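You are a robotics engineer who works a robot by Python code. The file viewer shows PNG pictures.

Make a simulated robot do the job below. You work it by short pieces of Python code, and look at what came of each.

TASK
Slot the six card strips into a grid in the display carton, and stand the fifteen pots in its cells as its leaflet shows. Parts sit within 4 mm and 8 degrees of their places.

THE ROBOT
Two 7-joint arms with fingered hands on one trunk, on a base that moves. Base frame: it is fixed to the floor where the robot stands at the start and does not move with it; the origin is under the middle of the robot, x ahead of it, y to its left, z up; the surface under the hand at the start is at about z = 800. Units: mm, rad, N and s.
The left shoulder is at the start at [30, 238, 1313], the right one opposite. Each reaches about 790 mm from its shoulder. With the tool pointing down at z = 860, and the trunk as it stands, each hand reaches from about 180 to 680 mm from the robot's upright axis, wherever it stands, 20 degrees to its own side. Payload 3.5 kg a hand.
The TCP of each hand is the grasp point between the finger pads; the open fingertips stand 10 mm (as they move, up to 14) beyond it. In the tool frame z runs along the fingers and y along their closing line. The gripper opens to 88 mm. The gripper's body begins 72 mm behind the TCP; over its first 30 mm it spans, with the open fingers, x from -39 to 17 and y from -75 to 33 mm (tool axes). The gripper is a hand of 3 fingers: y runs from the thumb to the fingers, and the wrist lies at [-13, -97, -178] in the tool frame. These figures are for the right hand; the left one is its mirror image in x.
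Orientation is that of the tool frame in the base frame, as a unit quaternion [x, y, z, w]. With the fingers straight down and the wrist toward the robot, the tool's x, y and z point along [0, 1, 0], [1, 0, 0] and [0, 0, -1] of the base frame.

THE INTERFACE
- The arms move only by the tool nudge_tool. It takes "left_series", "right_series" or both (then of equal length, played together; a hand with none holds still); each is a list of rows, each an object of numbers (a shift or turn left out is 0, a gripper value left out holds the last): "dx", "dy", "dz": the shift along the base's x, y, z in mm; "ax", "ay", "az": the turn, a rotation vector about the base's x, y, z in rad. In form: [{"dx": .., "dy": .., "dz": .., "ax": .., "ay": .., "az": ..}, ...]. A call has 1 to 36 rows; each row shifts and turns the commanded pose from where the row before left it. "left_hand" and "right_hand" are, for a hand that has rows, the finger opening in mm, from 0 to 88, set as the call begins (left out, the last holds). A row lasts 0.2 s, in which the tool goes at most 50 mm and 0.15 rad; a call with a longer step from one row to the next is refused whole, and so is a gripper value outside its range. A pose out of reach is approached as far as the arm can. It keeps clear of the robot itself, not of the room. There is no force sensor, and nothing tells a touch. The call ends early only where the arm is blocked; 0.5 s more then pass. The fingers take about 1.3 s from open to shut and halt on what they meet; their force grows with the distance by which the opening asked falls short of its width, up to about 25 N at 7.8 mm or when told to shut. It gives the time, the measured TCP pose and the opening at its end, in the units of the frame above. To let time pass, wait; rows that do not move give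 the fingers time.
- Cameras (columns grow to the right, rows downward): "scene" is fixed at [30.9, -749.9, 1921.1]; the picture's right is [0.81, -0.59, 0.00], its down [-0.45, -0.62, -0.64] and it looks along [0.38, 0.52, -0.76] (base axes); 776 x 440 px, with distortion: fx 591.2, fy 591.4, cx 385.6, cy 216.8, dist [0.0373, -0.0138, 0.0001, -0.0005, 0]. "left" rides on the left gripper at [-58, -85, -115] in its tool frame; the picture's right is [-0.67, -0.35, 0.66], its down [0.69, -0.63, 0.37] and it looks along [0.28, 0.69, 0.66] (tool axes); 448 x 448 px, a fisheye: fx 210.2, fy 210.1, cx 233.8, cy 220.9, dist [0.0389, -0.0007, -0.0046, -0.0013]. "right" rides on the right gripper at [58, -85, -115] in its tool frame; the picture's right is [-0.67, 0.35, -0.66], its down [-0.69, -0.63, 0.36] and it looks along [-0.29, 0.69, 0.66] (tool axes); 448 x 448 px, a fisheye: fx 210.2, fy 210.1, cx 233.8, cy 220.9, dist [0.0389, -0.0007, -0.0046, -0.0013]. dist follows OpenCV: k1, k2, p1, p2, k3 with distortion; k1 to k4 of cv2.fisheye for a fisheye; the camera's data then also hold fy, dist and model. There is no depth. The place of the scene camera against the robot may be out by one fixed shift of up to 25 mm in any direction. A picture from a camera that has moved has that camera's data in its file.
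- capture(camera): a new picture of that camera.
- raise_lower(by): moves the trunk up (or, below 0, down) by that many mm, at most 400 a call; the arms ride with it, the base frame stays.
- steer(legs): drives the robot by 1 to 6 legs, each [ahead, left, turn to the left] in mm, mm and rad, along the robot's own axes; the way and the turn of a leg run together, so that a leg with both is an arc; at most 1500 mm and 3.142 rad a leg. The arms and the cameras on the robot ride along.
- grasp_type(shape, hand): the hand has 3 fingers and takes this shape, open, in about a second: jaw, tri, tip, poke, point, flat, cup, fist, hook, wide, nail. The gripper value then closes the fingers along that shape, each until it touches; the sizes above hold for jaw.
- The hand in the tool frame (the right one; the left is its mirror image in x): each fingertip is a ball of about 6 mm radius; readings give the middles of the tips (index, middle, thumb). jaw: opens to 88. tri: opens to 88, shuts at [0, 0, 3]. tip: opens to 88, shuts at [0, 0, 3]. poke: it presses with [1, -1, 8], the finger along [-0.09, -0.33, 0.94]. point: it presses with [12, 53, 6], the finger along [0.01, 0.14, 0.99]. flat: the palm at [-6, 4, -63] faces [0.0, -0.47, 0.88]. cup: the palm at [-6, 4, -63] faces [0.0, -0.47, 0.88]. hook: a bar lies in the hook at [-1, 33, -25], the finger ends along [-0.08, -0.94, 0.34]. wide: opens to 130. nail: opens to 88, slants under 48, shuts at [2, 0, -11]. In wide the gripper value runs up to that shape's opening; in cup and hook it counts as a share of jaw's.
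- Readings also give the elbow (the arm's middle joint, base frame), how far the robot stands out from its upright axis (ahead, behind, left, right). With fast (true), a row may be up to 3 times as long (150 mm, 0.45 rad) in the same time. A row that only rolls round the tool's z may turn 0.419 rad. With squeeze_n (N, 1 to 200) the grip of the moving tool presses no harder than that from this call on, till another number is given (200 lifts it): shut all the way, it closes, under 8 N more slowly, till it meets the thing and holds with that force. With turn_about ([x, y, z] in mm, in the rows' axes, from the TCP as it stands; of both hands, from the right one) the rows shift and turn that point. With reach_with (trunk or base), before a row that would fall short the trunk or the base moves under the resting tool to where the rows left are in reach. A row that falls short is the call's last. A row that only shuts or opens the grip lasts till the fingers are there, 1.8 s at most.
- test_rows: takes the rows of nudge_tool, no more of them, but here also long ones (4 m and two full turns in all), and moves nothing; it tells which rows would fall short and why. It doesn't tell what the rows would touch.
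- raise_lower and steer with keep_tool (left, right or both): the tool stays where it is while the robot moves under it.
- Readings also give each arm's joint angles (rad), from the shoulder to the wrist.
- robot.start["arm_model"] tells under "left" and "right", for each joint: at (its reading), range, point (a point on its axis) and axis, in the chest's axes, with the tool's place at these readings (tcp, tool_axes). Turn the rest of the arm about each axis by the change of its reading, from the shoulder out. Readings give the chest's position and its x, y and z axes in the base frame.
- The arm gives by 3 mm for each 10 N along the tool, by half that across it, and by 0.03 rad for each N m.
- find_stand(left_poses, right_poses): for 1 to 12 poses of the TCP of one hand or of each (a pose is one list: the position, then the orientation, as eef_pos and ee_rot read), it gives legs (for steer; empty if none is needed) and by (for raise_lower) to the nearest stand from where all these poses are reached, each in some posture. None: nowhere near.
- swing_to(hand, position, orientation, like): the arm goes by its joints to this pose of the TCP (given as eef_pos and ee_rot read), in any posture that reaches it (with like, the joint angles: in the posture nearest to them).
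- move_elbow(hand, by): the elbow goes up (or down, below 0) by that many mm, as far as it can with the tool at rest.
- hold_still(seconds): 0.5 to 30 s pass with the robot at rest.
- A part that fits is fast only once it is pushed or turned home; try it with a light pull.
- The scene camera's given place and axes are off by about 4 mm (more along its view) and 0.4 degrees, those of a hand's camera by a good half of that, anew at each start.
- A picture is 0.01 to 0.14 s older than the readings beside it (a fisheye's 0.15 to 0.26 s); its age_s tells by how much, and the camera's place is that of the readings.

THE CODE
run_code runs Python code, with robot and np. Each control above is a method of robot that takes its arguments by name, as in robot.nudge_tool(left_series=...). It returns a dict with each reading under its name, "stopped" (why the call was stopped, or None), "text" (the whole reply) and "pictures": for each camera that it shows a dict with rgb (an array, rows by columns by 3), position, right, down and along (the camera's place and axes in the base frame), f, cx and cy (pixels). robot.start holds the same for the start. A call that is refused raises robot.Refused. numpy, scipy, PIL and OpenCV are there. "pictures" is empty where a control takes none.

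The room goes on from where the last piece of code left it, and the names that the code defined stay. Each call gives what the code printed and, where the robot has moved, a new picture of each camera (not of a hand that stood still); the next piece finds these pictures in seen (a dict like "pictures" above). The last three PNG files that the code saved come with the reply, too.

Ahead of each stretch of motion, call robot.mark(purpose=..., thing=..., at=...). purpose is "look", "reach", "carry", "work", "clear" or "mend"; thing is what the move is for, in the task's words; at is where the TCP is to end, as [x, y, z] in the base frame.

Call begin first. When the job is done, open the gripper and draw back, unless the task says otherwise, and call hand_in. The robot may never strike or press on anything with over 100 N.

Request:
begin()

```text
The code runs in /workdir/runs/start0.
clock: 0.0
left_eef_pos: [512.1, 103.8, 1057.9]
left_ee_rot: [0.707, 0.707, 0.0, 0.0]
left_finger_gap: 87.7
left_shape: jaw
left_fingertips: [[-5.5, 48.3, 2.4], [9.2, 51.0, 3.4], [0.2, -50.3, 1.4]]
left_joint angles: [0.838, 0.546, -0.724, 1.801, 1.084, -1.927, 1.592]
left_elbow: [263.5, 345.8, 1150.6]
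right_eef_pos: [390.2, -229.7, 1097.6]
right_ee_rot: [0.707, 0.707, 0.0, 0.001]
right_finger_gap: 87.7
right_shape: jaw
right_fingertips: [[4.8, 48.9, 1.9], [-9.2, 49.1, 2.9], [-0.7, -50.3, 1.5]]
right_joint angles: [0.363, -0.084, 0.162, 2.384, 1.171, -2.822, 1.133]
right_elbow: [142.8, -209.2, 1033.7]
trunk travel left (down, up): [-381.0, 74.0]
robot x, y, heading: [3.8, -0.6, 0.001]
stands out: [577.0, 230.0, 417.0, 303.0]
chest position: [-22.4, 0.2, 1306.9]
chest axes: [[0.9998, 0.0, -0.0179], [0.0, 1.0, -0.0001], [0.0179, 0.0001, 0.9998]]
at 0 s; pictures: scene, right, left
```

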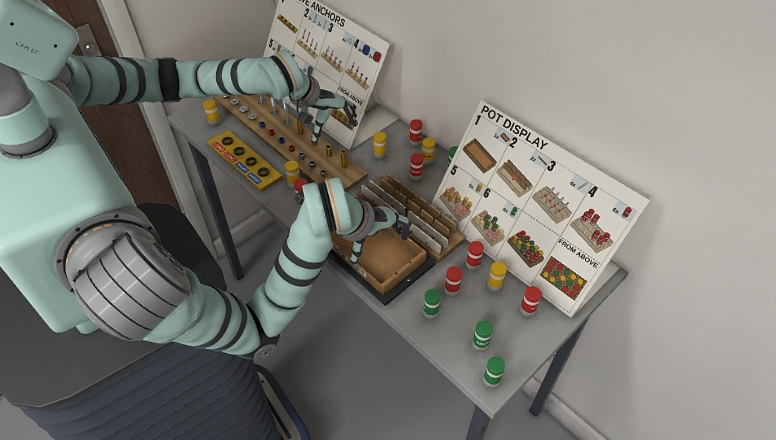

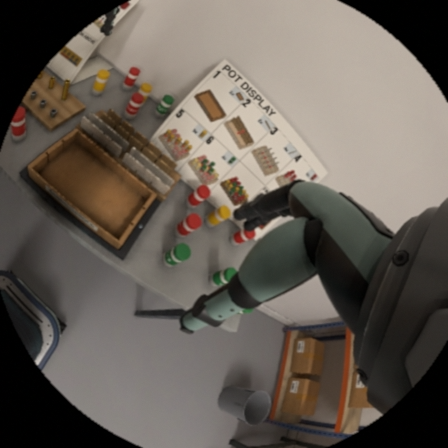

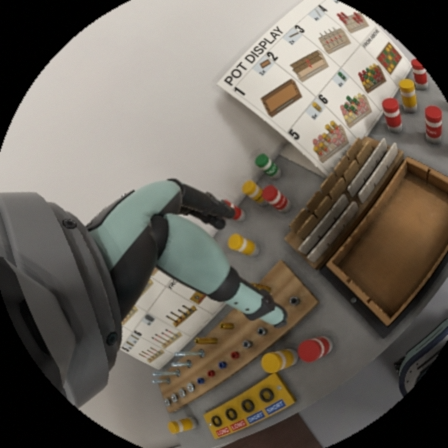

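```python
import cv2, json
from PIL import Image
S=robot.start
print(S.keys())
for k,v in S.items():
    if k not in('pictures','text'): print(k, v)
P=S['pictures']
for k,v in P.items():
    print(k,{a:b for a,b in v.items() if a!='rgb'})
def up(img,box,s,name):
    x0,y0,x1,y1=box
    c=img[y0:y1,x0:x1]
    c=cv2.resize(c,None,fx=s,fy=s,interpolation=cv2.INTER_CUBIC)
    Image.fromarray(c).save(name)
up(P['scene']['rgb'],(420,85,660,325),5,'a.png')
up(P['scene']['rgb'],(270,110,560,400),4,'b.png')
up(P['left']['rgb'],(210,0,448,200),5,'c.png')
```

```text
dict_keys(['stopped', 'text', 'clock', 'left_eef_pos', 'left_ee_rot', 'left_finger_gap', 'left_shape', 'left_fingertips', 'left_joint angles', 'left_elbow', 'right_eef_pos', 'right_ee_rot', 'right_finger_gap', 'right_shape', 'right_fingertips', 'right_joint angles', 'right_elbow', 'trunk travel left (down, up)', 'robot x, y, heading', 'stands out', 'chest position', 'chest axes', 'pictures', 'arm_model'])
stopped None
clock 0.0
left_eef_pos [512.1, 103.8, 1057.9]
left_ee_rot [0.707, 0.707, 0.0, 0.0]
left_finger_gap 87.7
left_shape jaw
left_fingertips [[-5.5, 48.3, 2.4], [9.2, 51.0, 3.4], [0.2, -50.3, 1.4]]
left_joint angles [0.838, 0.546, -0.724, 1.801, 1.084, -1.927, 1.592]
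left_elbow [263.5, 345.8, 1150.6]
right_eef_pos [390.2, -229.7, 1097.6]
right_ee_rot [0.707, 0.707, 0.0, 0.001]
right_finger_gap 87.7
right_shape jaw
right_fingertips [[4.8, 48.9, 1.9], [-9.2, 49.1, 2.9], [-0.7, -50.3, 1.5]]
right_joint angles [0.363, -0.084, 0.162, 2.384, 1.171, -2.822, 1.133]
right_elbow [142.8, -209.2, 1033.7]
trunk travel left (down, up) [-381.0, 74.0]
robot x, y, heading [3.8, -0.6, 0.001]
stands out [577.0, 230.0, 417.0, 303.0]
chest position [-22.4, 0.2, 1306.9]
chest axes [[0.9998, 0.0, -0.0179], [0.0, 1.0, -0.0001], [0.0179, 0.0001, 0.9998]]
arm_model {'left': {'at': [0.83846, 0.54716, -0.72431, 1.80205, 1.08402, -1.92737, 1.59244], 'range': [[-1.15192, 2.96706], [-0.40143, 2.56563], [-2.56563, 2.56563], [0.03491, 2.51327], [-2.86234, 2.86234], [-2.86234, 2.86234], [-3.00197, 3.00197]], 'point': [[37.4, 172.8, 1.2], [52.2, 238.3, 7.5], [117.4, 276.7, -41.8], [287.5, 344.8, -149.8], [352.1, 276.4, -130.8], [437.4, 116.3, -61.1], [471.3, 116.3, -104.4]], 'axis': [[0.0006, -0.9553, -0.2956], [0.6672, -0.2198, 0.7117], [-0.7221, -0.4253, 0.5456], [-0.3052, -0.5119, -0.803], [-0.4388, 0.824, -0.3584], [-0.9899, 0.0188, -0.1402], [-0.6167, 0.0, 0.7872]], 'slides': [False, False, False, False, False, False, False], 'tcp': [537.6, 103.6, -237.1], 'tool_axes': [[0.0, 1.0, 0.0001], [0.9998, 0.0, 0.0188], [0.0188, 0.0001, -0.9998]]}, 'right': {'at': [0.36355, -0.08325, 0.16266, 2.3836, 1.17164, -2.82237, 1.13237], 'range': [[-1.15192, 2.96706], [-0.40143, 2.56563], [-2.56563, 2.56563], [0.03491, 2.51327], [-2.86234, 2.86234], [-2.86234, 2.86234], [-3.00197, 3.00197]], 'point': [[37.4, -173.2, 1.1], [44.4, -240.2, 2.4], [74.4, -231.0, -82.3], [171.6, -211.3, -270.6], [235.2, -220.8, -199.4], [314.4, -242.6, -23.3], [348.3, -242.7, -66.6]], 'axis': [[-0.0006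, -0.9554, 0.2954], [-0.934, -0.105, -0.3416], [0.3317, 0.1012, -0.938], [-0.0199, -0.9933, -0.1142], [0.4075, -0.1124, 0.9063], [0.9256, -0.3677, 0.0902], [0.617, -0.0002, -0.787]], 'slides': [False, False, False, False, False, False, False], 'tcp': [414.7, -230.0, -199.2], 'tool_axes': [[0.0001, 1.0, -0.0002], [0.9998, -0.0001, 0.0191], [0.0191, -0.0002, -0.9998]]}}
scene {'position': array([  30.9, -749.9, 1921.1]), 'right': array([ 0.8094, -0.5873,  0.    ]), 'down': array([-0.4489, -0.6188, -0.6447]), 'along': array([ 0.3786,  0.5218, -0.7645]), 'f': 591.2, 'cx': 385.6, 'cy': 216.8, 'fy': 591.4, 'dist': array([ 0.0373, -0.0138,  0.0001, -0.0005,  0.    ]), 'model': 'radial', 'age_s': 0.102}
right {'position': array([ 305.5, -171.8, 1211.4]), 'right': array([ 0.3481, -0.6712,  0.6544]), 'down': array([-0.6308, -0.6841, -0.3661]), 'along': array([ 0.6934, -0.2854, -0.6616]), 'f': 210.2, 'cx': 233.8, 'cy': 220.9, 'fy': 210.1, 'dist': array([ 0.0389, -0.0007, -0.0046, -0.0013]), 'model': 'fisheye', 'age_s': 0.209}
left {'position': array([ 427.6,   44.5, 1172.8]), 'right': array([-0.35  , -0.6705, -0.6542]), 'down': array([-0.6295,  0.6855, -0.3658]), 'along': array([ 0.6937,  0.2838, -0.662 ]), 'f': 210.2, 'cx': 233.8, 'cy': 220.9, 'fy': 210.1, 'dist': array([ 0.0389, -0.0007, -0.0046, -0.0013]), 'model': 'fisheye', 'age_s': 0.231}
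at 0 s; pictures: a.png, b.png, c.png
```

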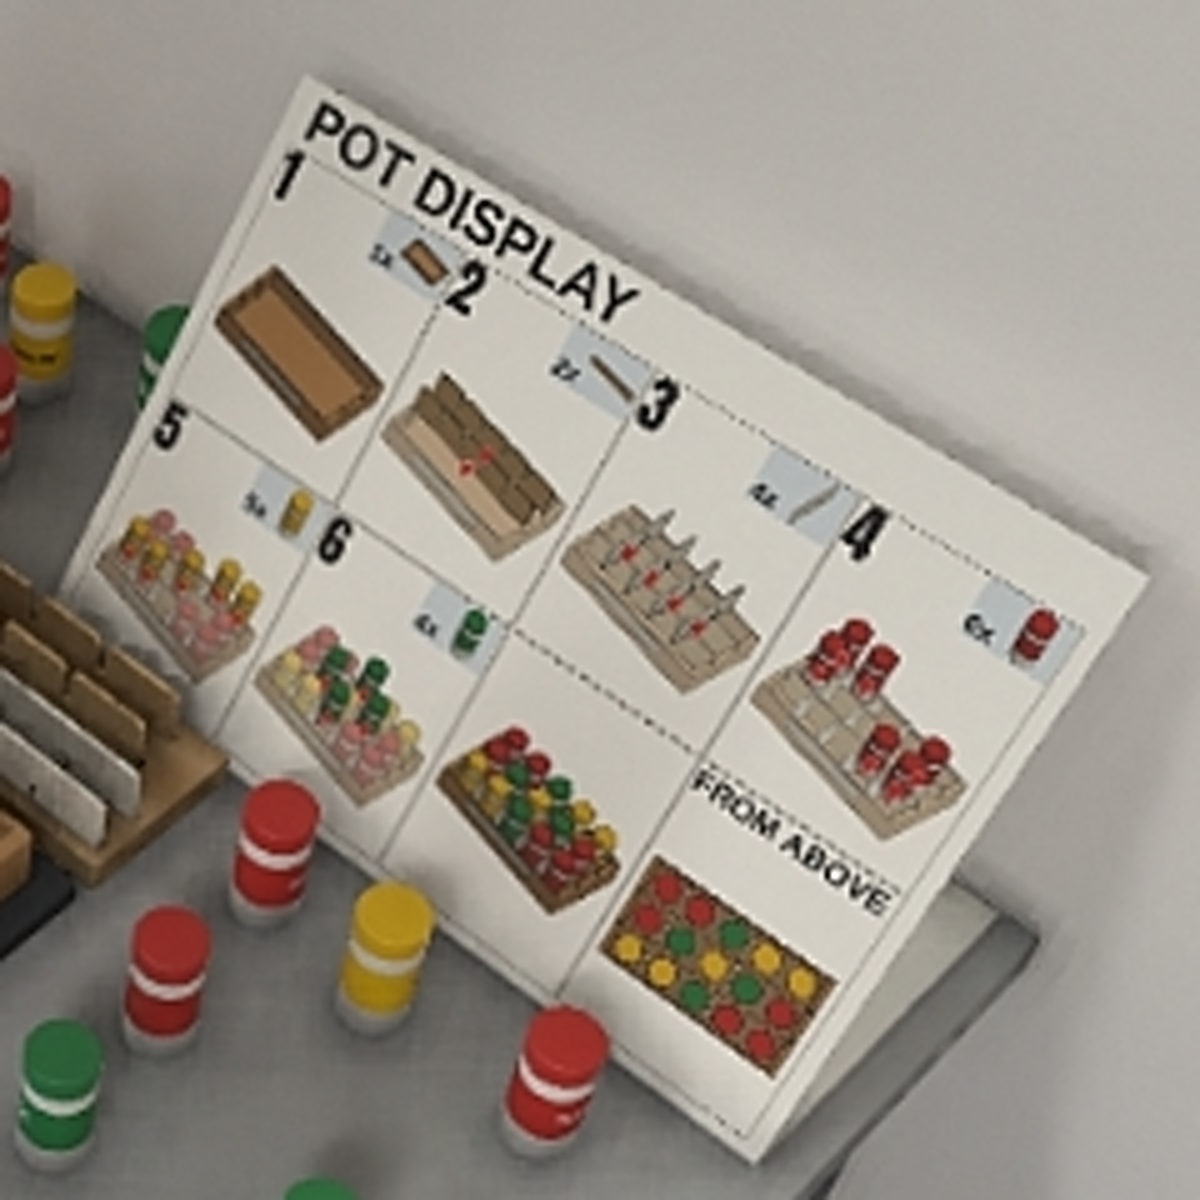

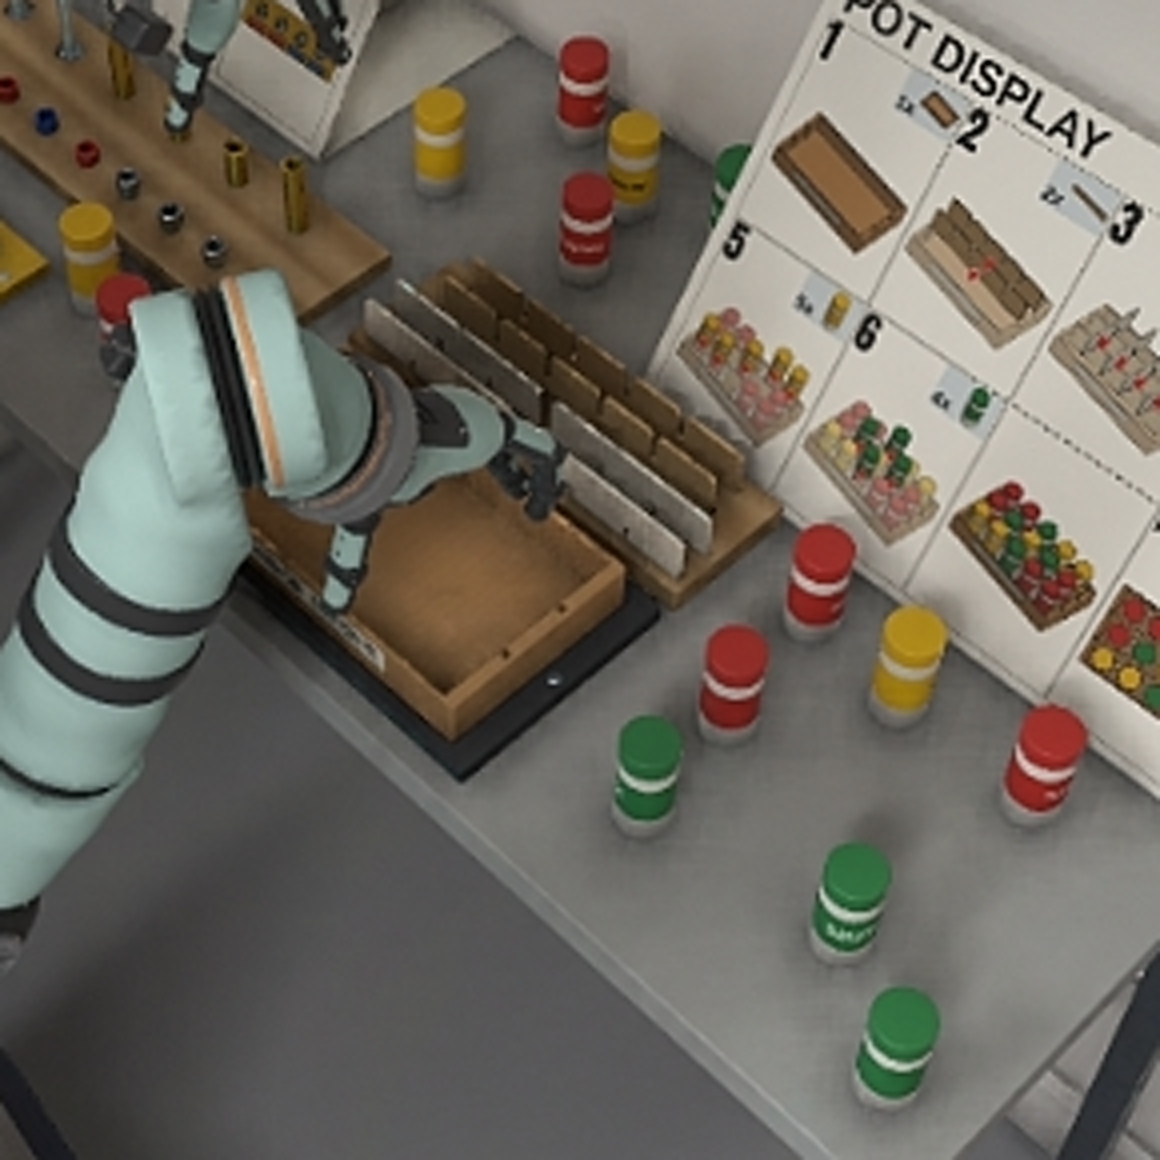

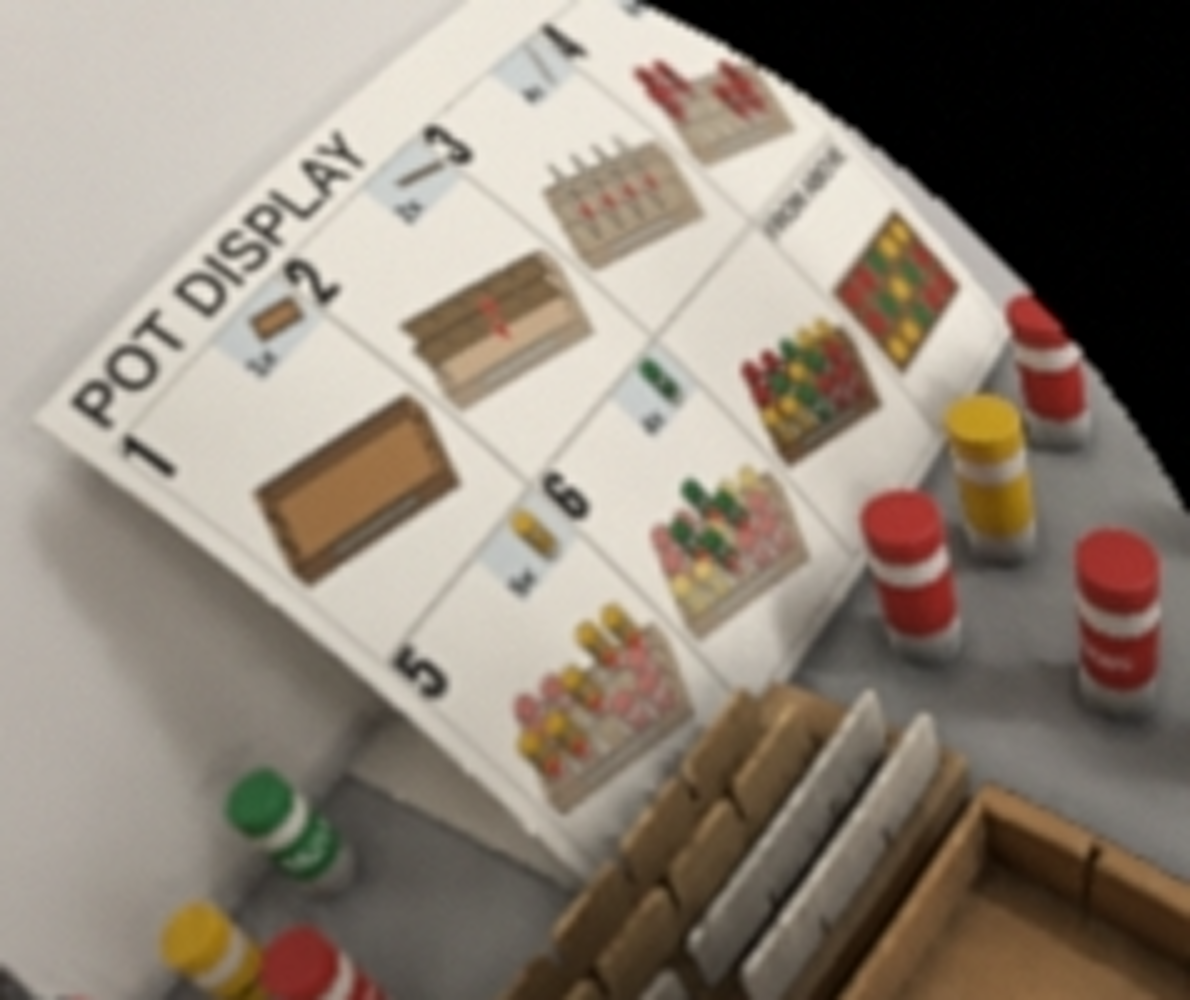

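```python
from scipy.spatial.transform import Rotation as Rot
from scipy.optimize import least_squares
def Rc(p): 
    M=np.array([p['right'],p['down'],p['along']],float)
    u,s,vt=np.linalg.svd(M); return u@vt
def Kc(p): return np.array([[p['f'],0,p['cx']],[0,p['fy'],p['cy']],[0,0,1.]])
def proj(p,X):
    X=np.atleast_2d(np.array(X,float)); c=(X-p['position'])@Rc(p).T
    if p['model']=='fisheye':
        r=np.hypot(c[:,0],c[:,1]); th=np.arctan2(r,c[:,2]); k=p['dist']
        td=th*(1+k[0]*th**2+k[1]*th**4+k[2]*th**6+k[3]*th**8)
        s=td/np.maximum(r,1e-9)
        return np.c_[p['f']*c[:,0]*s+p['cx'],p['fy']*c[:,1]*s+p['cy']]
    x=c[:,0]/c[:,2]; y=c[:,1]/c[:,2]; k1,k2,p1,p2,k3=p['dist']; r2=x*x+y*y
    d=1+k1*r2+k2*r2**2+k3*r2**3
    xd=x*d+2*p1*x*y+p2*(r2+2*x*x); yd=y*d+p1*(r2+2*y*y)+2*p2*x*y
    return np.c_[p['f']*xd+p['cx'],p['fy']*yd+p['cy']]
def ray(p,uv):
    uv=np.array(uv,float)
    if p['model']=='fisheye':
        x=(uv[0]-p['cx'])/p['f']; y=(uv[1]-p['cy'])/p['fy']; td=np.hypot(x,y); k=p['dist']; th=td
        for i in range(30):
            th=td/(1+k[0]*th**2+k[1]*th**4+k[2]*th**6+k[3]*th**8)
        c=np.array([np.sin(th)*x/td,np.sin(th)*y/td,np.cos(th)])
    else:
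        q=cv2.undistortPoints(uv.reshape(1,1,2),Kc(p),np.array(p['dist'])).ravel()
        c=np.array([q[0],q[1],1.]); c/=np.linalg.norm(c)
    return Rc(p).T@c
def onz(p,uv,z):
    d=ray(p,uv); return p['position']+d*(z-p['position'][2])/d[2]
def tri(obs):
    A=np.zeros((3,3)); b=np.zeros(3)
    for p,uv in obs:
        d=ray(p,uv); M=np.eye(3)-np.outer(d,d); A+=M; b+=M@p['position']
    X=np.linalg.solve(A,b)
    return X,[np.round(proj(p,X)[0]-uv,1) for p,uv in obs]
def ortho(p,xr,yr,z,s=3):
    # top view: up=+x, left=+y
    xs=np.arange(xr[1],xr[0],-1/s); ys=np.arange(yr[1],yr[0],-1/s)
    Y,X=np.meshgrid(ys,xs)
    uv=proj(p,np.c_[X.ravel(),Y.ravel(),np.full(X.size,z)]).astype(np.float32)
    return cv2.remap(p['rgb'],uv[:,0].reshape(X.shape),uv[:,1].reshape(X.shape),cv2.INTER_CUBIC)
def zoom(p,box,s,name,pts=None,lines=None,grid=10,gain=1.0):
    x0,y0,x1,y1=box
    c=cv2.resize(p['rgb'][y0:y1,x0:x1],None,fx=s,fy=s,interpolation=cv2.INTER_CUBIC)
    c=np.clip(c.astype(float)*gain,0,255).astype(np.uint8).copy()
    T=lambda u:(int(round((u[0]-x0+.5)*s-.5)),int(round((u[1]-y0+.5)*s-.5)))
    if grid:
        for x in range((x0//grid+1)*grid,x1,grid):
            a=T((x,y0)); cv2.line(c,(a[0],0),(a[0],8),(255,255,0),1); cv2.putText(c,str(x),(a[0]-12,20),0,.35,(255,255,0),1)
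        for y in range((y0//grid+1)*grid,y1,grid):
            a=T((x0,y)); cv2.line(c,(0,a[1]),(8,a[1]),(255,255,0),1); cv2.putText(c,str(y),(10,a[1]+4),0,.35,(255,255,0),1)
    if pts is not None:
        for u in proj(p,pts): cv2.drawMarker(c,T(u),(0,255,255),cv2.MARKER_CROSS,7,1)
    if lines is not None:
        for a,b in lines:
            U=proj(p,np.linspace(a,b,12))
            for i in range(11): cv2.line(c,T(U[i]),T(U[i+1]),(0,255,255),1,cv2.LINE_AA)
    if name: Image.fromarray(c).save(name)
    return c
zoom(P['right'],(10,90,200,270),6,'a.png',gain=1.3)
zoom(P['left'],(270,125,448,345),6,'b.png',gain=1.3)
zoom(P['scene'],(320,160,480,315),7,'c.png',gain=1.3)
```

```text
at 0 s; pictures: a.png, b.png, c.png
```

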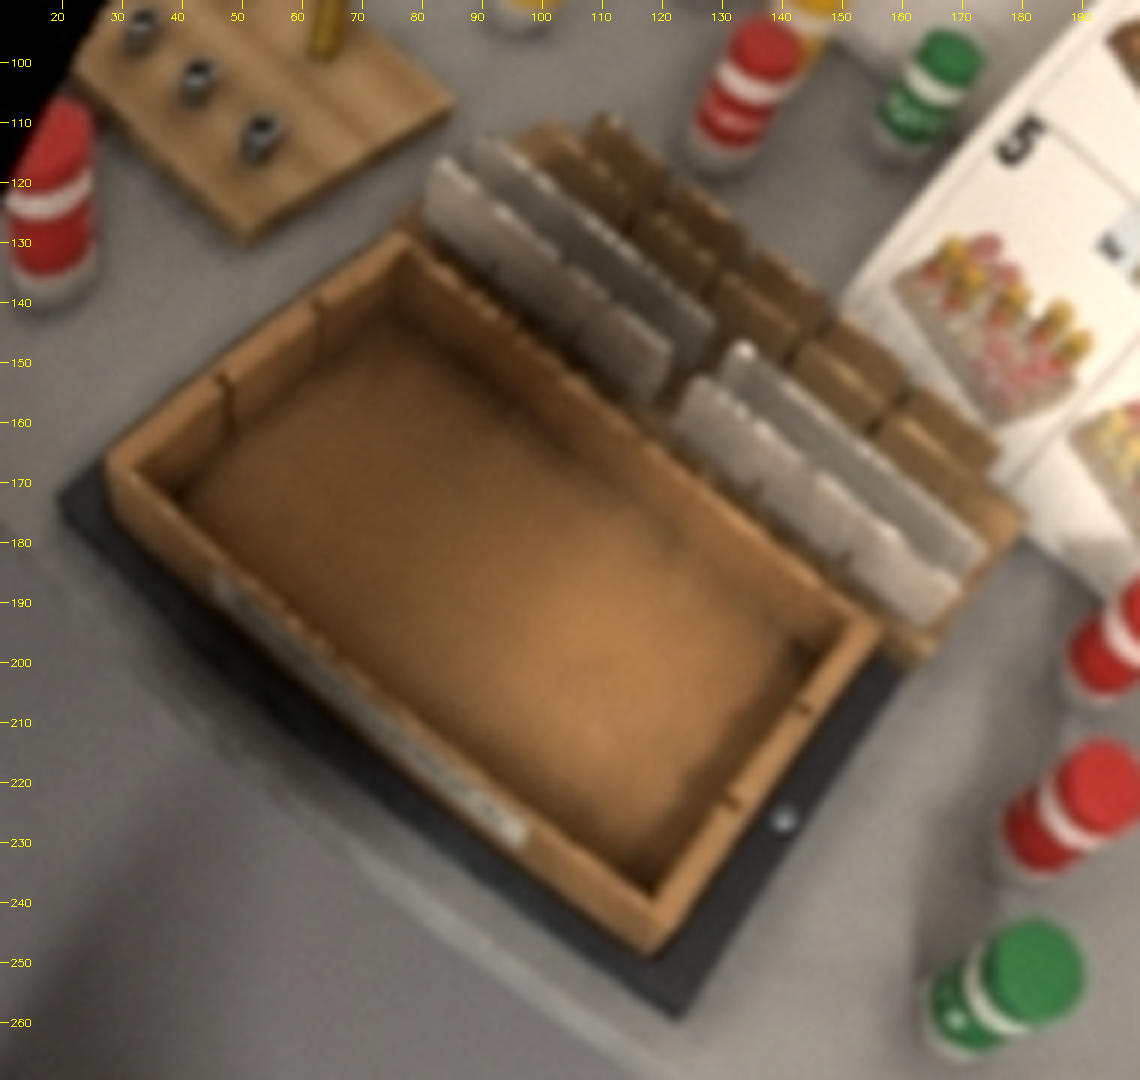

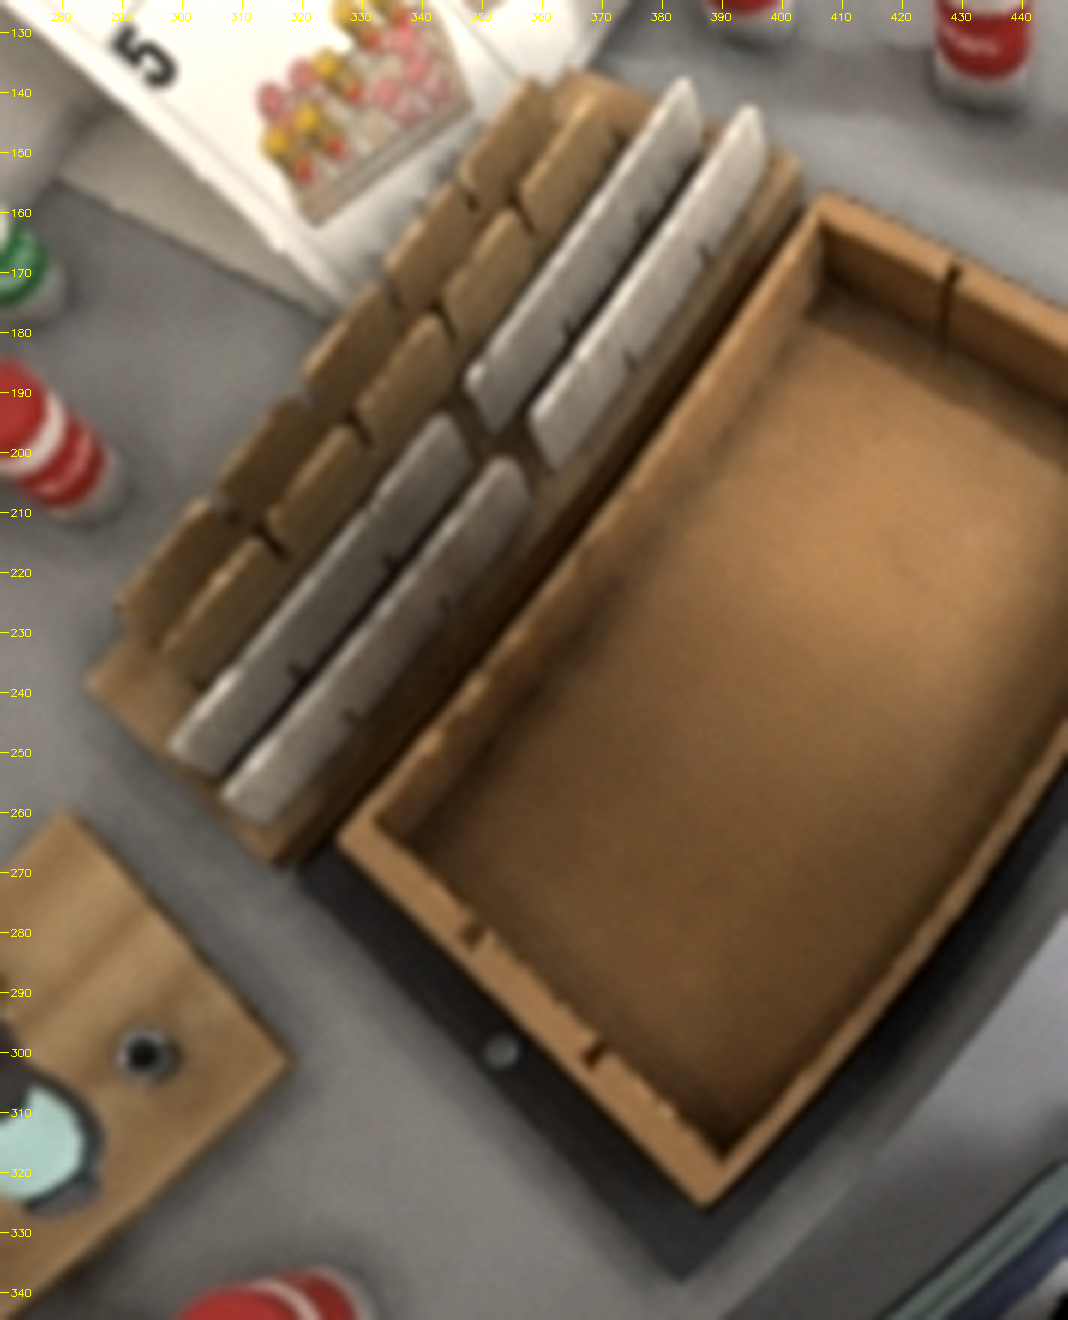

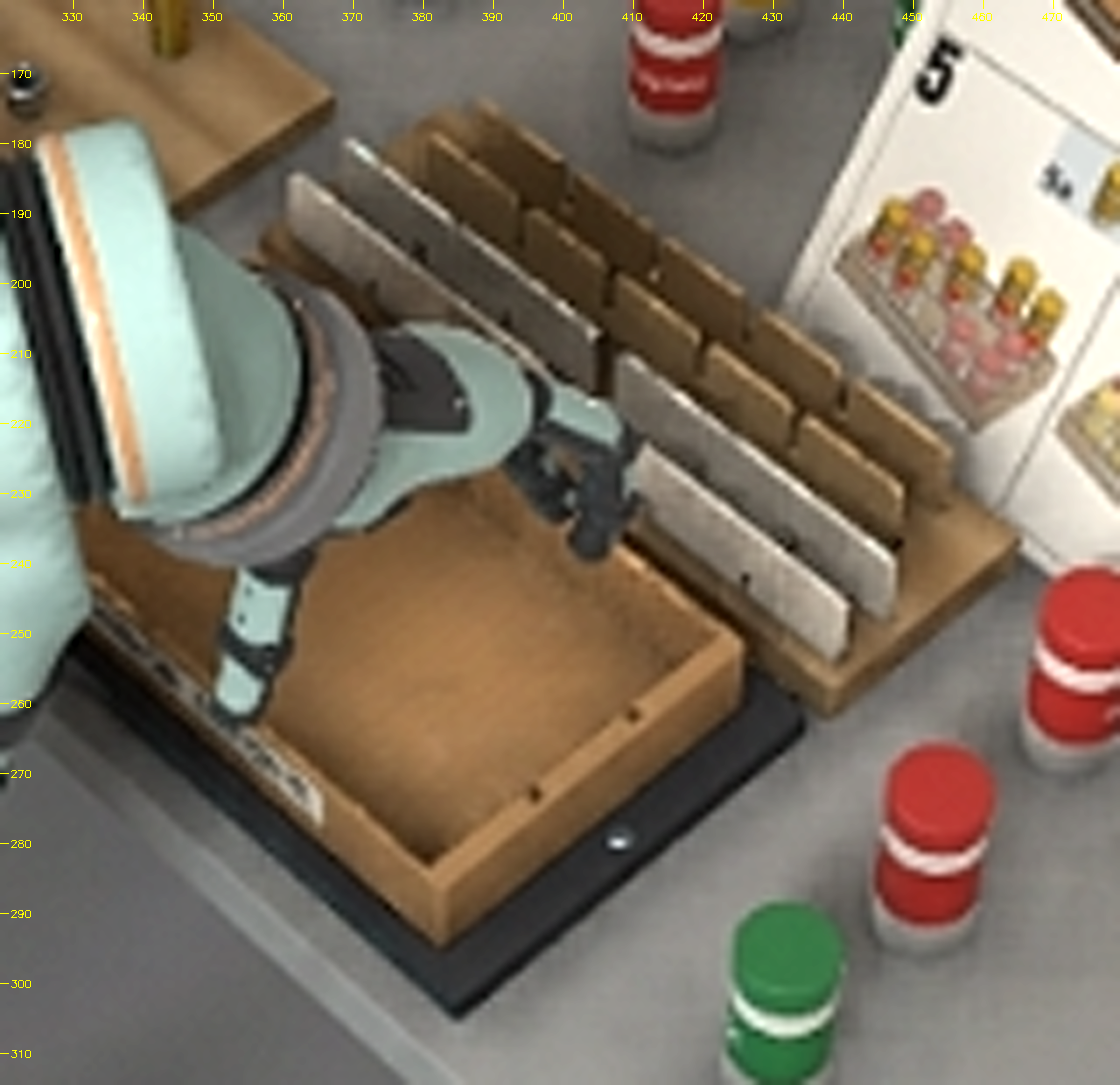

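```python
def Z(x0,y0,s): return lambda X,Y:np.array([x0+(X+.5)/s-.5,y0+(Y+.5)/s-.5])
r_=Z(10,90,6); l_=Z(270,125,6); s_=Z(320,160,7)
R0,L0,S0=P['right'],P['left'],P['scene']
pts={
'FR':[(R0,r_(880,622)),(L0,l_(822,190)),(S0,s_(742,640))],
'FL':[(R0,r_(400,228)),(L0,l_(336,835))],
'NL':[(R0,r_(104,462)),(L0,l_(706,1208))],
'NR':[(R0,r_(657,935)),(S0,s_(437,885))],
'screwR':[(R0,r_(783,819)),(S0,s_(618,841))],
'plNR':[(R0,r_(678,1020)),(S0,s_(457,1018))],
'plNL':[(R0,r_(55,497)),(L0,l_(682,1280))],
'rackFR':[(R0,r_(1027,517)),(L0,l_(575,68)),(S0,s_(1018,541))],
'bFR':[(R0,r_(455,100)),(L0,l_(65,812)),(S0,s_(335,97))],
'bNR':[(R0,r_(243,235)),(L0,l_(293,1060))],
'gR1':[(R0,r_(801,708)),(L0,l_(953,272)),(S0,s_(633,714))],
'gR2':[(R0,r_(731,801)),(S0,s_(535,793))],
'gL1':[(R0,r_(319,305)),(L0,l_(470,938))],
'gL2':[(R0,r_(224,380)),(L0,l_(592,1057))],
's2L':[(R0,r_(742,348)),(L0,l_(472,380)),(S0,s_(625,358))],
's2R':[(R0,r_(985,543)),(L0,l_(682,78)),(S0,s_(890,557))],
's3L':[(R0,r_(440,160)),(L0,l_(226,797)),(S0,s_(294,176))],
's4L':[(R0,r_(485,140)),(L0,l_(174,745)),(S0,s_(350,143))],
}
for k,o in pts.items():
    X,e=tri(o); print(k,X.round(1),e)
    if len(o)==3: print('    RL',tri(o[:2])[0].round(1))
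```

```text
FR [ 580.4 -146.6  843.1] [array([1.2, 1.4]), array([-0.1,  1.3]), array([-0.3, -1.3])]
    RL [ 576.8 -143.6  850.6]
FL [545.8  82.1 850.5] [array([ 1. , -0.3]), array([0.4, 1.3])]
NL [413.3  64.9 844.8] [array([ 1.1, -0.1]), array([0.1, 1.6])]
NR [ 446.7 -161.3  829.3] [array([ 0.6, -0.6]), array([-0.6,  0.5])]
screwR [ 518.3 -165.8  800.7] [array([-0.3,  0.5]), array([ 0.4, -0.5])]
plNR [ 440.8 -184.   789.6] [array([-0.4,  0.4]), array([ 0.5, -0.3])]
plNL [400.7  81.5 818.8] [array([ 1.2, -0.1]), array([0.1, 1.7])]
rackFR [ 694.2 -154.5  817.9] [array([1.1, 1.3]), array([-0.4,  1. ]), array([-0.6, -1.1])]
    RL [ 686.4 -150.8  827.8]
bFR [623.8 149.2 821.9] [array([0.6, 0.5]), array([0.1, 0.4]), array([-0.4, -0.5])]
    RL [621.1 147.9 826.3]
bNR [511.9 132.9 822. ] [array([ 1.1, -0.2]), array([0.2, 1.5])]
gR1 [ 534.3 -148.7  841.1] [array([1.5, 1. ]), array([0.1, 1.7]), array([-0.2, -1.1])]
    RL [ 532.  -146.2  847.5]
gR2 [ 496.1 -149.6  827.5] [array([-0.3,  0.5]), array([ 0.3, -0.4])]
gL1 [502.6  71.  847.7] [array([ 0.6, -0.1]), array([0.2, 0.9])]
gL2 [459.9  65.1 846.6] [array([ 0.7, -0.1]), array([0.1, 1. ])]
s2L [619.6 -32.6 848.8] [array([0.7, 0.9]), array([0.1, 0.8]), array([-0.2, -0.9])]
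    RL [616.8 -31.9 853.8]
s2R [ 637.2 -152.1  849.7] [array([1.2, 1.3]), array([-0.1,  1.2]), array([-0.4, -1.2])]
    RL [ 632.2 -148.9  857.3]
s3L [573.6  98.5 854.5] [array([0.6, 0.3]), array([0.6, 1.2]), array([ 0.2, -0.7])]
    RL [573.5  98.4 856.3]
s4L [599.5 102.5 850.4] [array([ 0.8, -0. ]), array([0.3, 0.9]), array([-0.1, -0.2])]
    RL [598.8 102.3 851.6]
at 0 s; pictures: none, as the robot has not moved
```

```python
def avgcap(cam,n=8):
    ims=[]
    for i in range(n):
        r=robot.capture(camera=cam); p=r['pictures'][cam]; ims.append(p['rgb'].astype(float))
    q=dict(p); q['f32']=np.mean(ims,0).astype(np.float32); q['rgb']=np.clip(q['f32']+.5,0,255).astype(np.uint8)
    q['sd']=np.std(ims,0).mean(); q['cam']=cam
    q['read']={k:v for k,v in r.items() if k not in('pictures','text')}
    return q
S0=avgcap('scene'); R0=avgcap('right'); L0=avgcap('left')
print(S0['sd'],R0['sd'],L0['sd']); print(S0['read'])
print(R0['position'],L0['position'])
zoom(S0,(160,0,480,230),4,'a.png',grid=20,gain=1.2)
zoom(L0,(110,130,370,448),4,'b.png',grid=20,gain=1.2)
zoom(R0,(0,0,340,340),4,'c.png',grid=20,gain=1.2)
```

```text
0.6908369528730117 2.945397314217302 6.285492411190198
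{'stopped': None, 'taken': ''}
[ 305.5 -171.8 1211.4] [ 427.6   44.5 1172.8]
at 0 s; pictures: a.png, b.png, c.png
```

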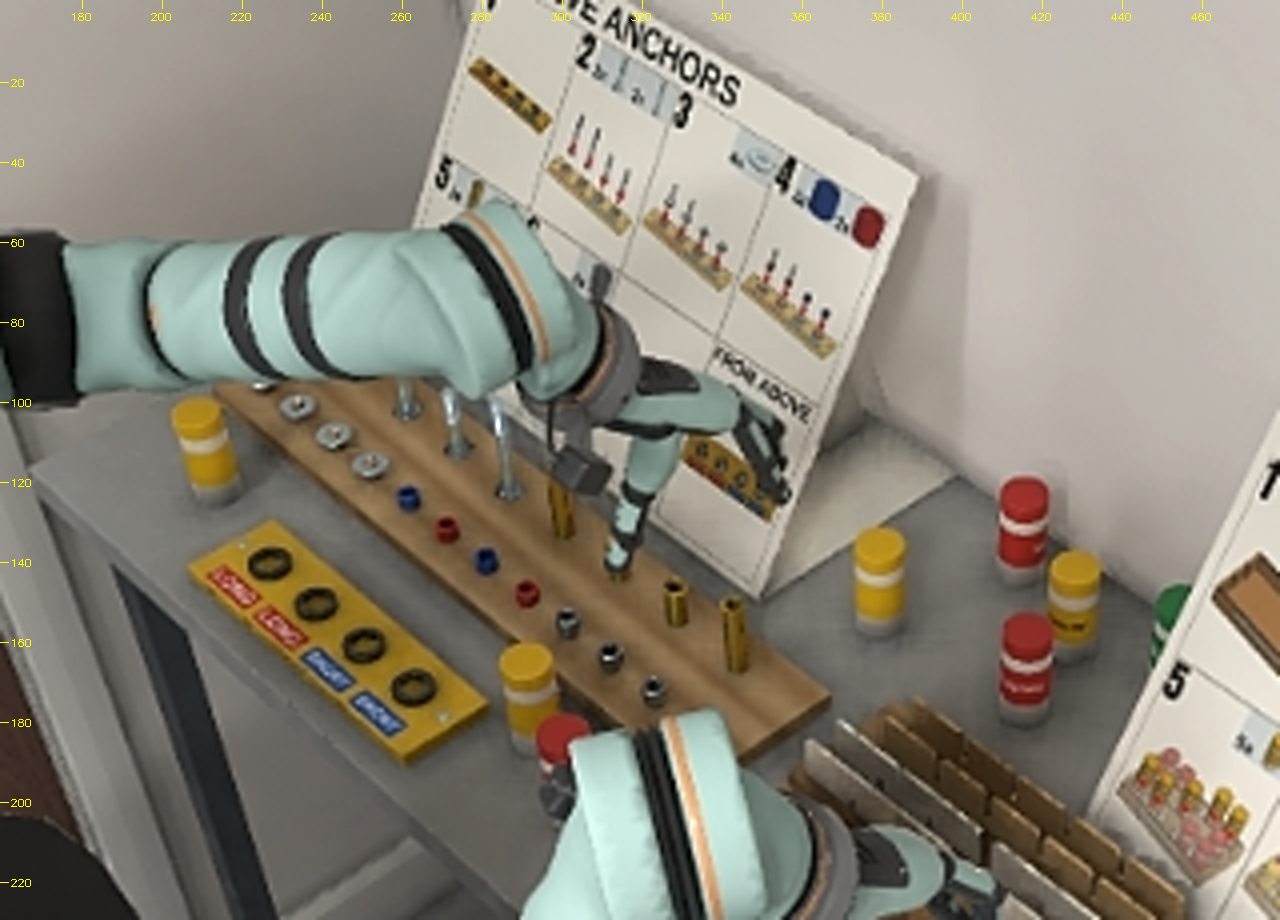

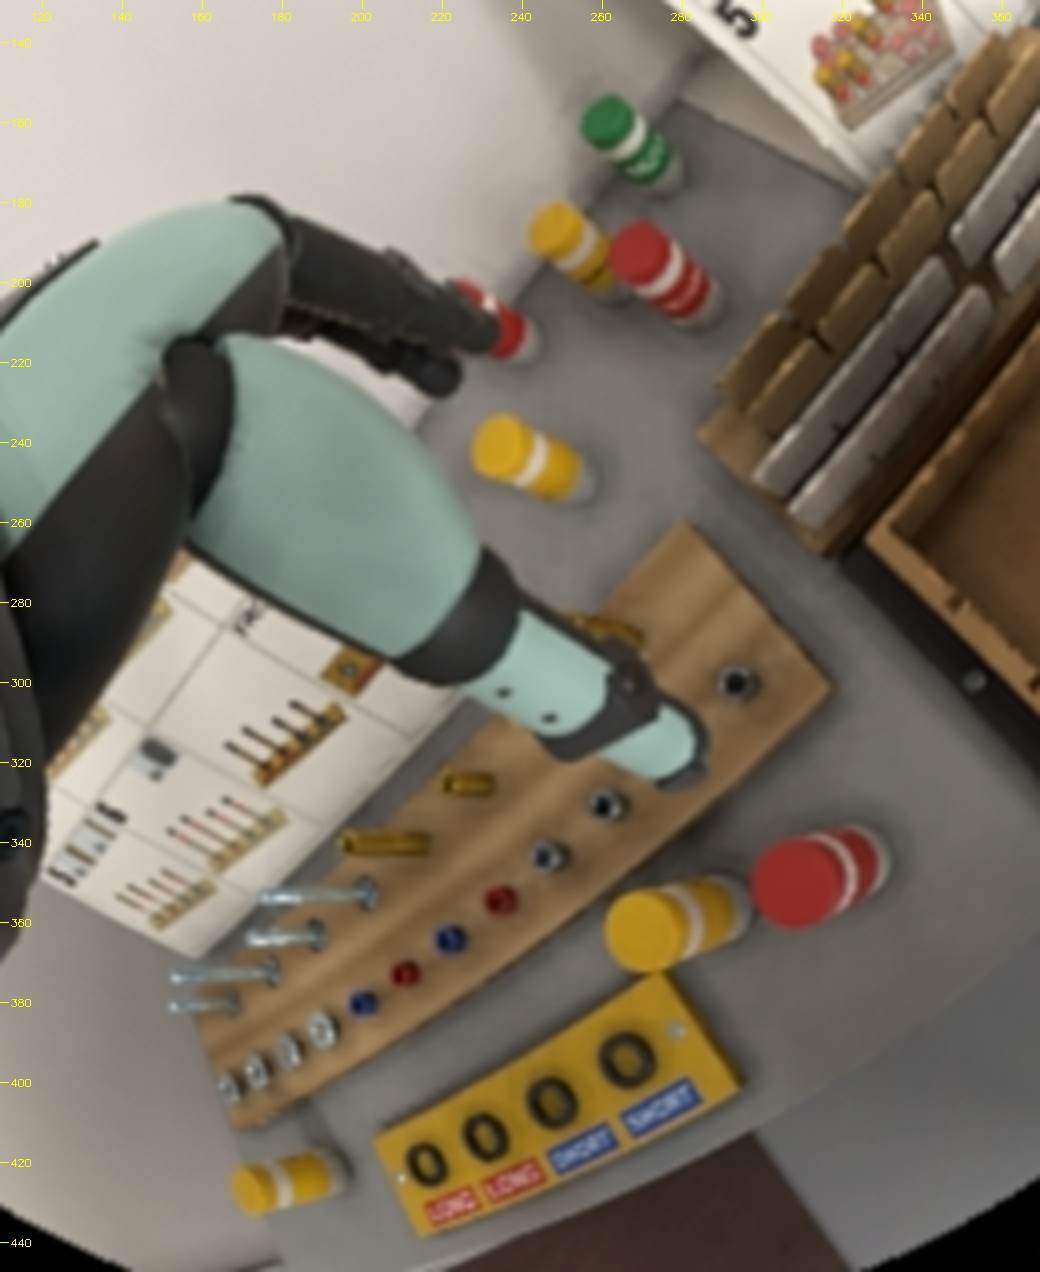

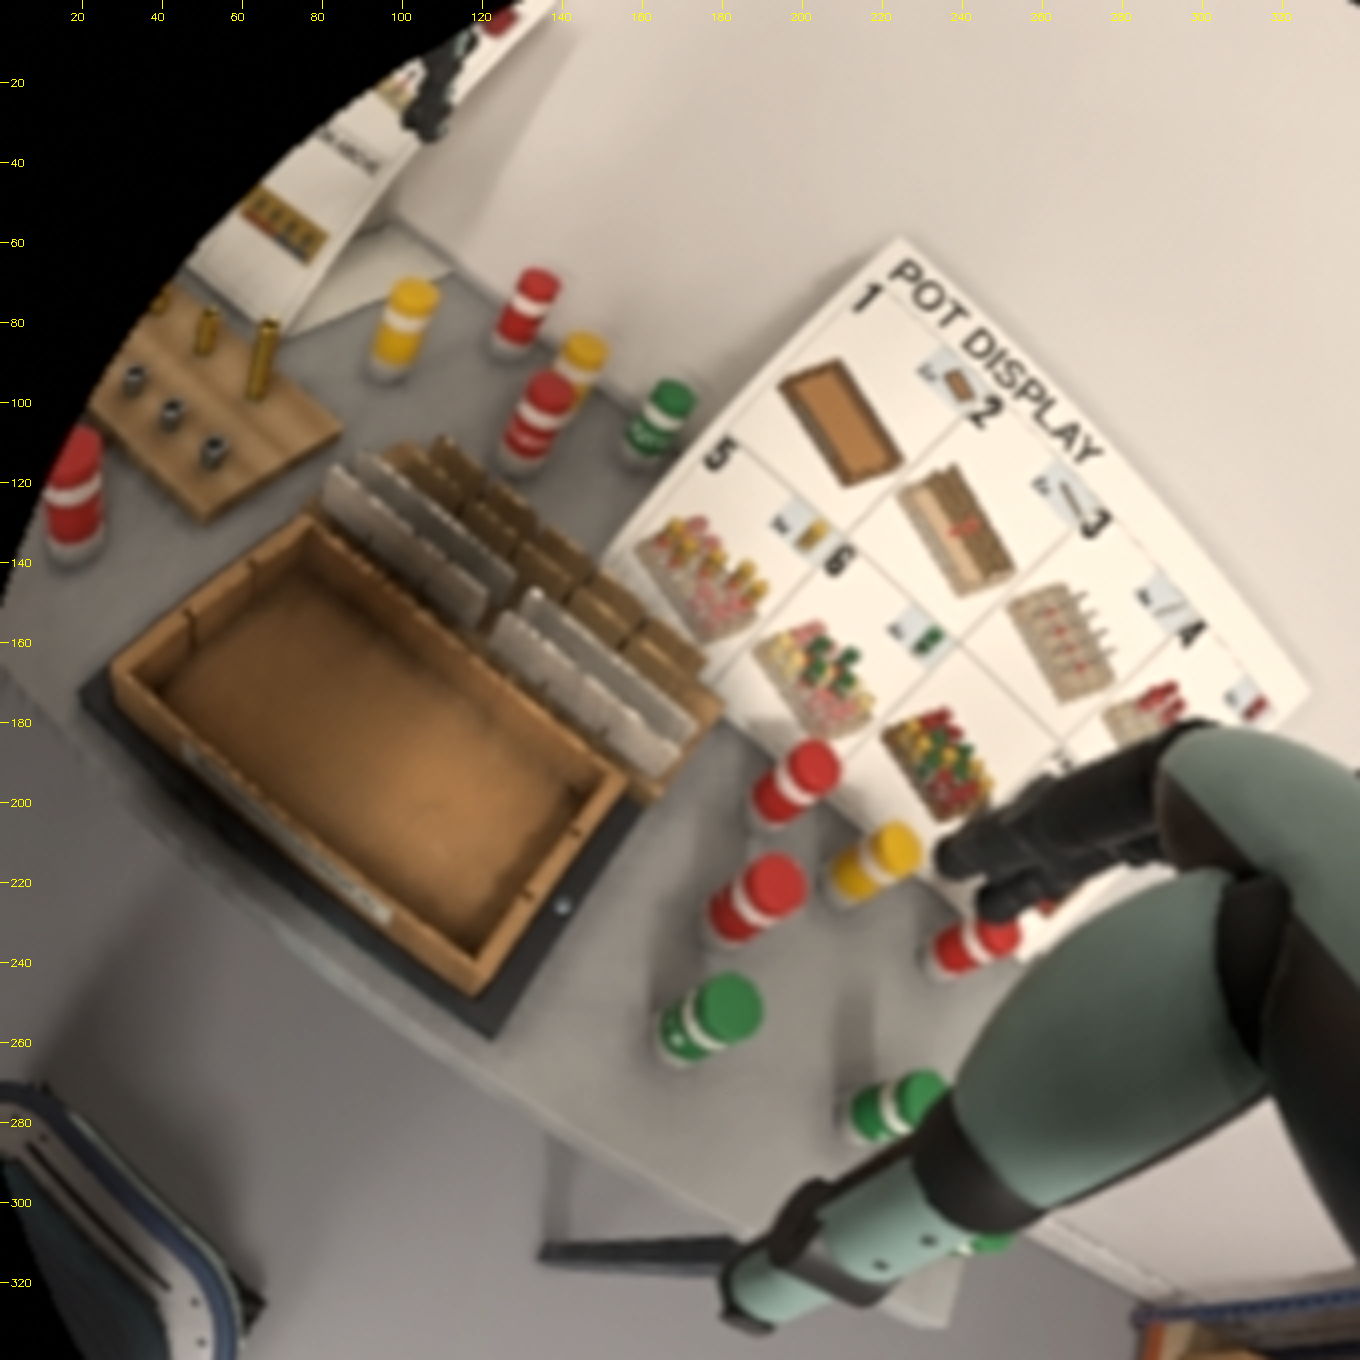

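```python
sa=Z(160,0,4); la=Z(110,130,4); ra=Z(0,0,4); sb=Z(270,110,4); sl=Z(420,85,5); lc=Z(210,0,5)
O={k:[({id(P['right']):'R',id(P['left']):'L',id(P['scene']):'S'}[id(p)],uv) for p,uv in o] for k,o in pts.items()}
O.update({
'Yfar':[('S',sa(197,411)),('L',la(250,1188))],
'Yfr':[('S',sa(527,660)),('L',la(640,930))],
'Rfr':[('S',sa(563,730)),('L',la(790,884))],
'Yb1':[('S',sa(879,543)),('L',la(496,445)),('R',ra(415,293))],
'Rb1':[('S',sa(1024,491)),('R',ra(540,281))],
'Yb2':[('S',sa(1075,565)),('L',la(552,228)),('R',ra(585,346))],
'Rb2':[('S',sa(1027,629)),('L',la(638,246)),('R',ra(552,388))],
'Gb':[('L',la(604,119)),('R',ra(675,394))],
'R1':[('S',sb(826,547)),('R',ra(816,762)),('L',lc(902,515))],
'R2':[('S',sb(736,650)),('R',ra(778,880)),('L',lc(1118,560))],
'Y1':[('S',sb(916,630)),('R',ra(897,846)),('L',lc(984,420))],
'G1':[('S',sb(650,742)),('R',ra(732,1002))],
'N1':[('S',sa(654,690)),('L',la(736,682)),('R',ra(212,450))],
'N2':[('S',sa(610,657)),('R',ra(172,413))],
'N3':[('S',sa(568,622)),('L',la(603,805)),('R',ra(133,379))],
'lfTL':[('S',sl(304,75)),('R',ra(901,236)),('L',lc(37,415))],
'lfTR':[('S',sl(1150,574)),('R',ra(1312,691))],
'alBR':[('S',sa(760,598)),('R',ra(283,338))],
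'yp1':[('S',sa(190,568)),('L',la(420,1236))],
'yp2':[('S',sa(272,520)),('L',la(375,1137))],
'yp3':[('S',sa(488,706)),('L',la(660,965))],
'yp4':[('S',sa(407,760)),('L',la(743,1085))],
'ring1':[('S',sa(270,563)),('L',la(427,1164))],
'ring4':[('S',sa(414,687)),('L',la(627,1059))],
'red1':[('S',sa(526,594)),('L',la(501,900))],
'blue2':[('S',sa(408,498)),('L',la(363,1003))],
})
def adj(p,d):
    q=dict(p); Rm=Rc(p)
    q['position']=np.array(p['position'])+Rm.T@d[:3]
    R2=Rot.from_rotvec(d[3:]).as_matrix().T@Rm
    q['right'],q['down'],q['along']=R2; return q
raw={'S':S0,'R':R0,'L':L0}
names=list(O)
X0=np.array([tri([(raw[c],uv) for c,uv in O[k]])[0] for k in names])
tops=['Yfar','Yfr','Rfr','Yb1','Rb1','Yb2','Rb2','Gb','R1','R2','Y1','G1']
def res(v):
    cs={c:adj(raw[c],v[6*i:6*i+6]) for i,c in enumerate('SRL')}
    X=v[18:].reshape(-1,3); r=[]
    for k,x in zip(names,X):
        for c,uv in O[k]: r+=list((proj(cs[c],x)[0]-uv)/.4)
    r+=list(v[0:3]/14)+list(v[3:6]/.005)
    for i in(1,2): r+=list(v[6*i:6*i+3]/1.6)+list(v[6*i+3:6*i+6]/.004)
    for grp in (tops,['FR','FL','NL','NR','gR1','gR2','gL1','gL2'],['s2L','s2R','s3L','s4L'],['yp1','yp2','yp3','yp4']):
        z=np.array([X[names.index(k),2] for k in grp]); r+=list((z-z.mean())/.5)
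    return np.array(r)
sol=least_squares(res,np.r_[np.zeros(18),X0.ravel()],loss='soft_l1',x_scale='jac')
v=sol.x; print(np.sqrt(np.mean(sol.fun**2)))
for i,c in enumerate('SRL'): print(c,v[6*i:6*i+3].round(1),np.degrees(v[6*i+3:6*i+6]).round(2))
CAL={'scene':v[:6].copy(),'right':v[6:12].copy(),'left':v[12:18].copy()}
XP=dict(zip(names,v[18:].reshape(-1,3)))
for k in names: print(k,XP[k].round(1))
Sc=adj(S0,CAL['scene']); Rr=adj(R0,CAL['right']); Ll=adj(L0,CAL['left'])
zt=np.mean([XP[k][2] for k in tops])
for k,uv in dict(R3=sb(1056,730),G2=sb(858,868),G3=sb(905,1015)).items():
    XP[k]=onz(Sc,uv,zt); print(k,XP[k].round(1))
```

```text
3.2056338915973472
S [-6.8 -3.8 17.2] [-0.1   0.32 -0.01]
R [3.1 0.1 0.7] [-0.2  -0.1  -0.07]
L [-0.1  3.2 -0.1] [ 0.03 -0.37  0.08]
FR [ 582.5 -145.7  839.7]
FL [551.2  86.7 839.5]
NL [414.1  67.8 839.3]
NR [ 443.3 -164.   839.5]
screwR [ 514.7 -168.7  811. ]
plNR [ 438.3 -186.6  801.5]
plNL [401.7  85.  810.9]
rackFR [ 695.9 -153.5  815.7]
bFR [632.2 156.9 809. ]
bNR [515.7 138.4 812.3]
gR1 [ 535.7 -147.7  839.4]
gR2 [ 492.  -153.3  839.4]
gL1 [505.4  74.9 839.5]
gL2 [461.5  68.6 839.4]
s2L [622.5 -30.8 845.1]
s2R [ 640.  -151.4  845.5]
s3L [579.5 103.8 845.2]
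s4L [603.5 106.1 845. ]
Yfar [402.3 576.5 870.7]
Yfr [463.  241.  870.8]
Rfr [450.  176.1 870.8]
Yb1 [702.6 200.4 870.7]
Rb1 [809.9 184.6 870.7]
Yb2 [791.1 108.4 870.7]
Rb2 [730.4  79.5 870.9]
Gb [825.2  43.  870.7]
R1 [ 663.8 -217.7  870.8]
R2 [ 579.8 -241.3  870.8]
Y1 [ 664.8 -287.7  870.6]
G1 [ 506.5 -258.7  870.7]
N1 [528.9 158.5 861.7]
N2 [619.6 436.7 624.6]
N3 [530.4 263.4 820.5]
lfTL [ 830.   -11.1 1065. ]
lfTR [ 887.7 -424.6 1066.2]
alBR [642.8 253.8 813.9]
yp1 [348.7 510.  808.4]
yp2 [416.4 519.9 808.3]
yp3 [450.  279.6 808.2]
yp4 [382.2 267.8 808.3]
ring1 [392.8 472.6 816.3]
ring4 [415.  313.8 815.6]
red1 [517.6 347.9 814.8]
blue2 [497.9 472.1 821.4]
R3 [ 680.9 -376.8  870.7]
G2 [ 543.2 -376.7  870.7]
G3 [ 507.9 -448.1  870.7]
at 0 s; pictures: none, as the robot has not moved
```

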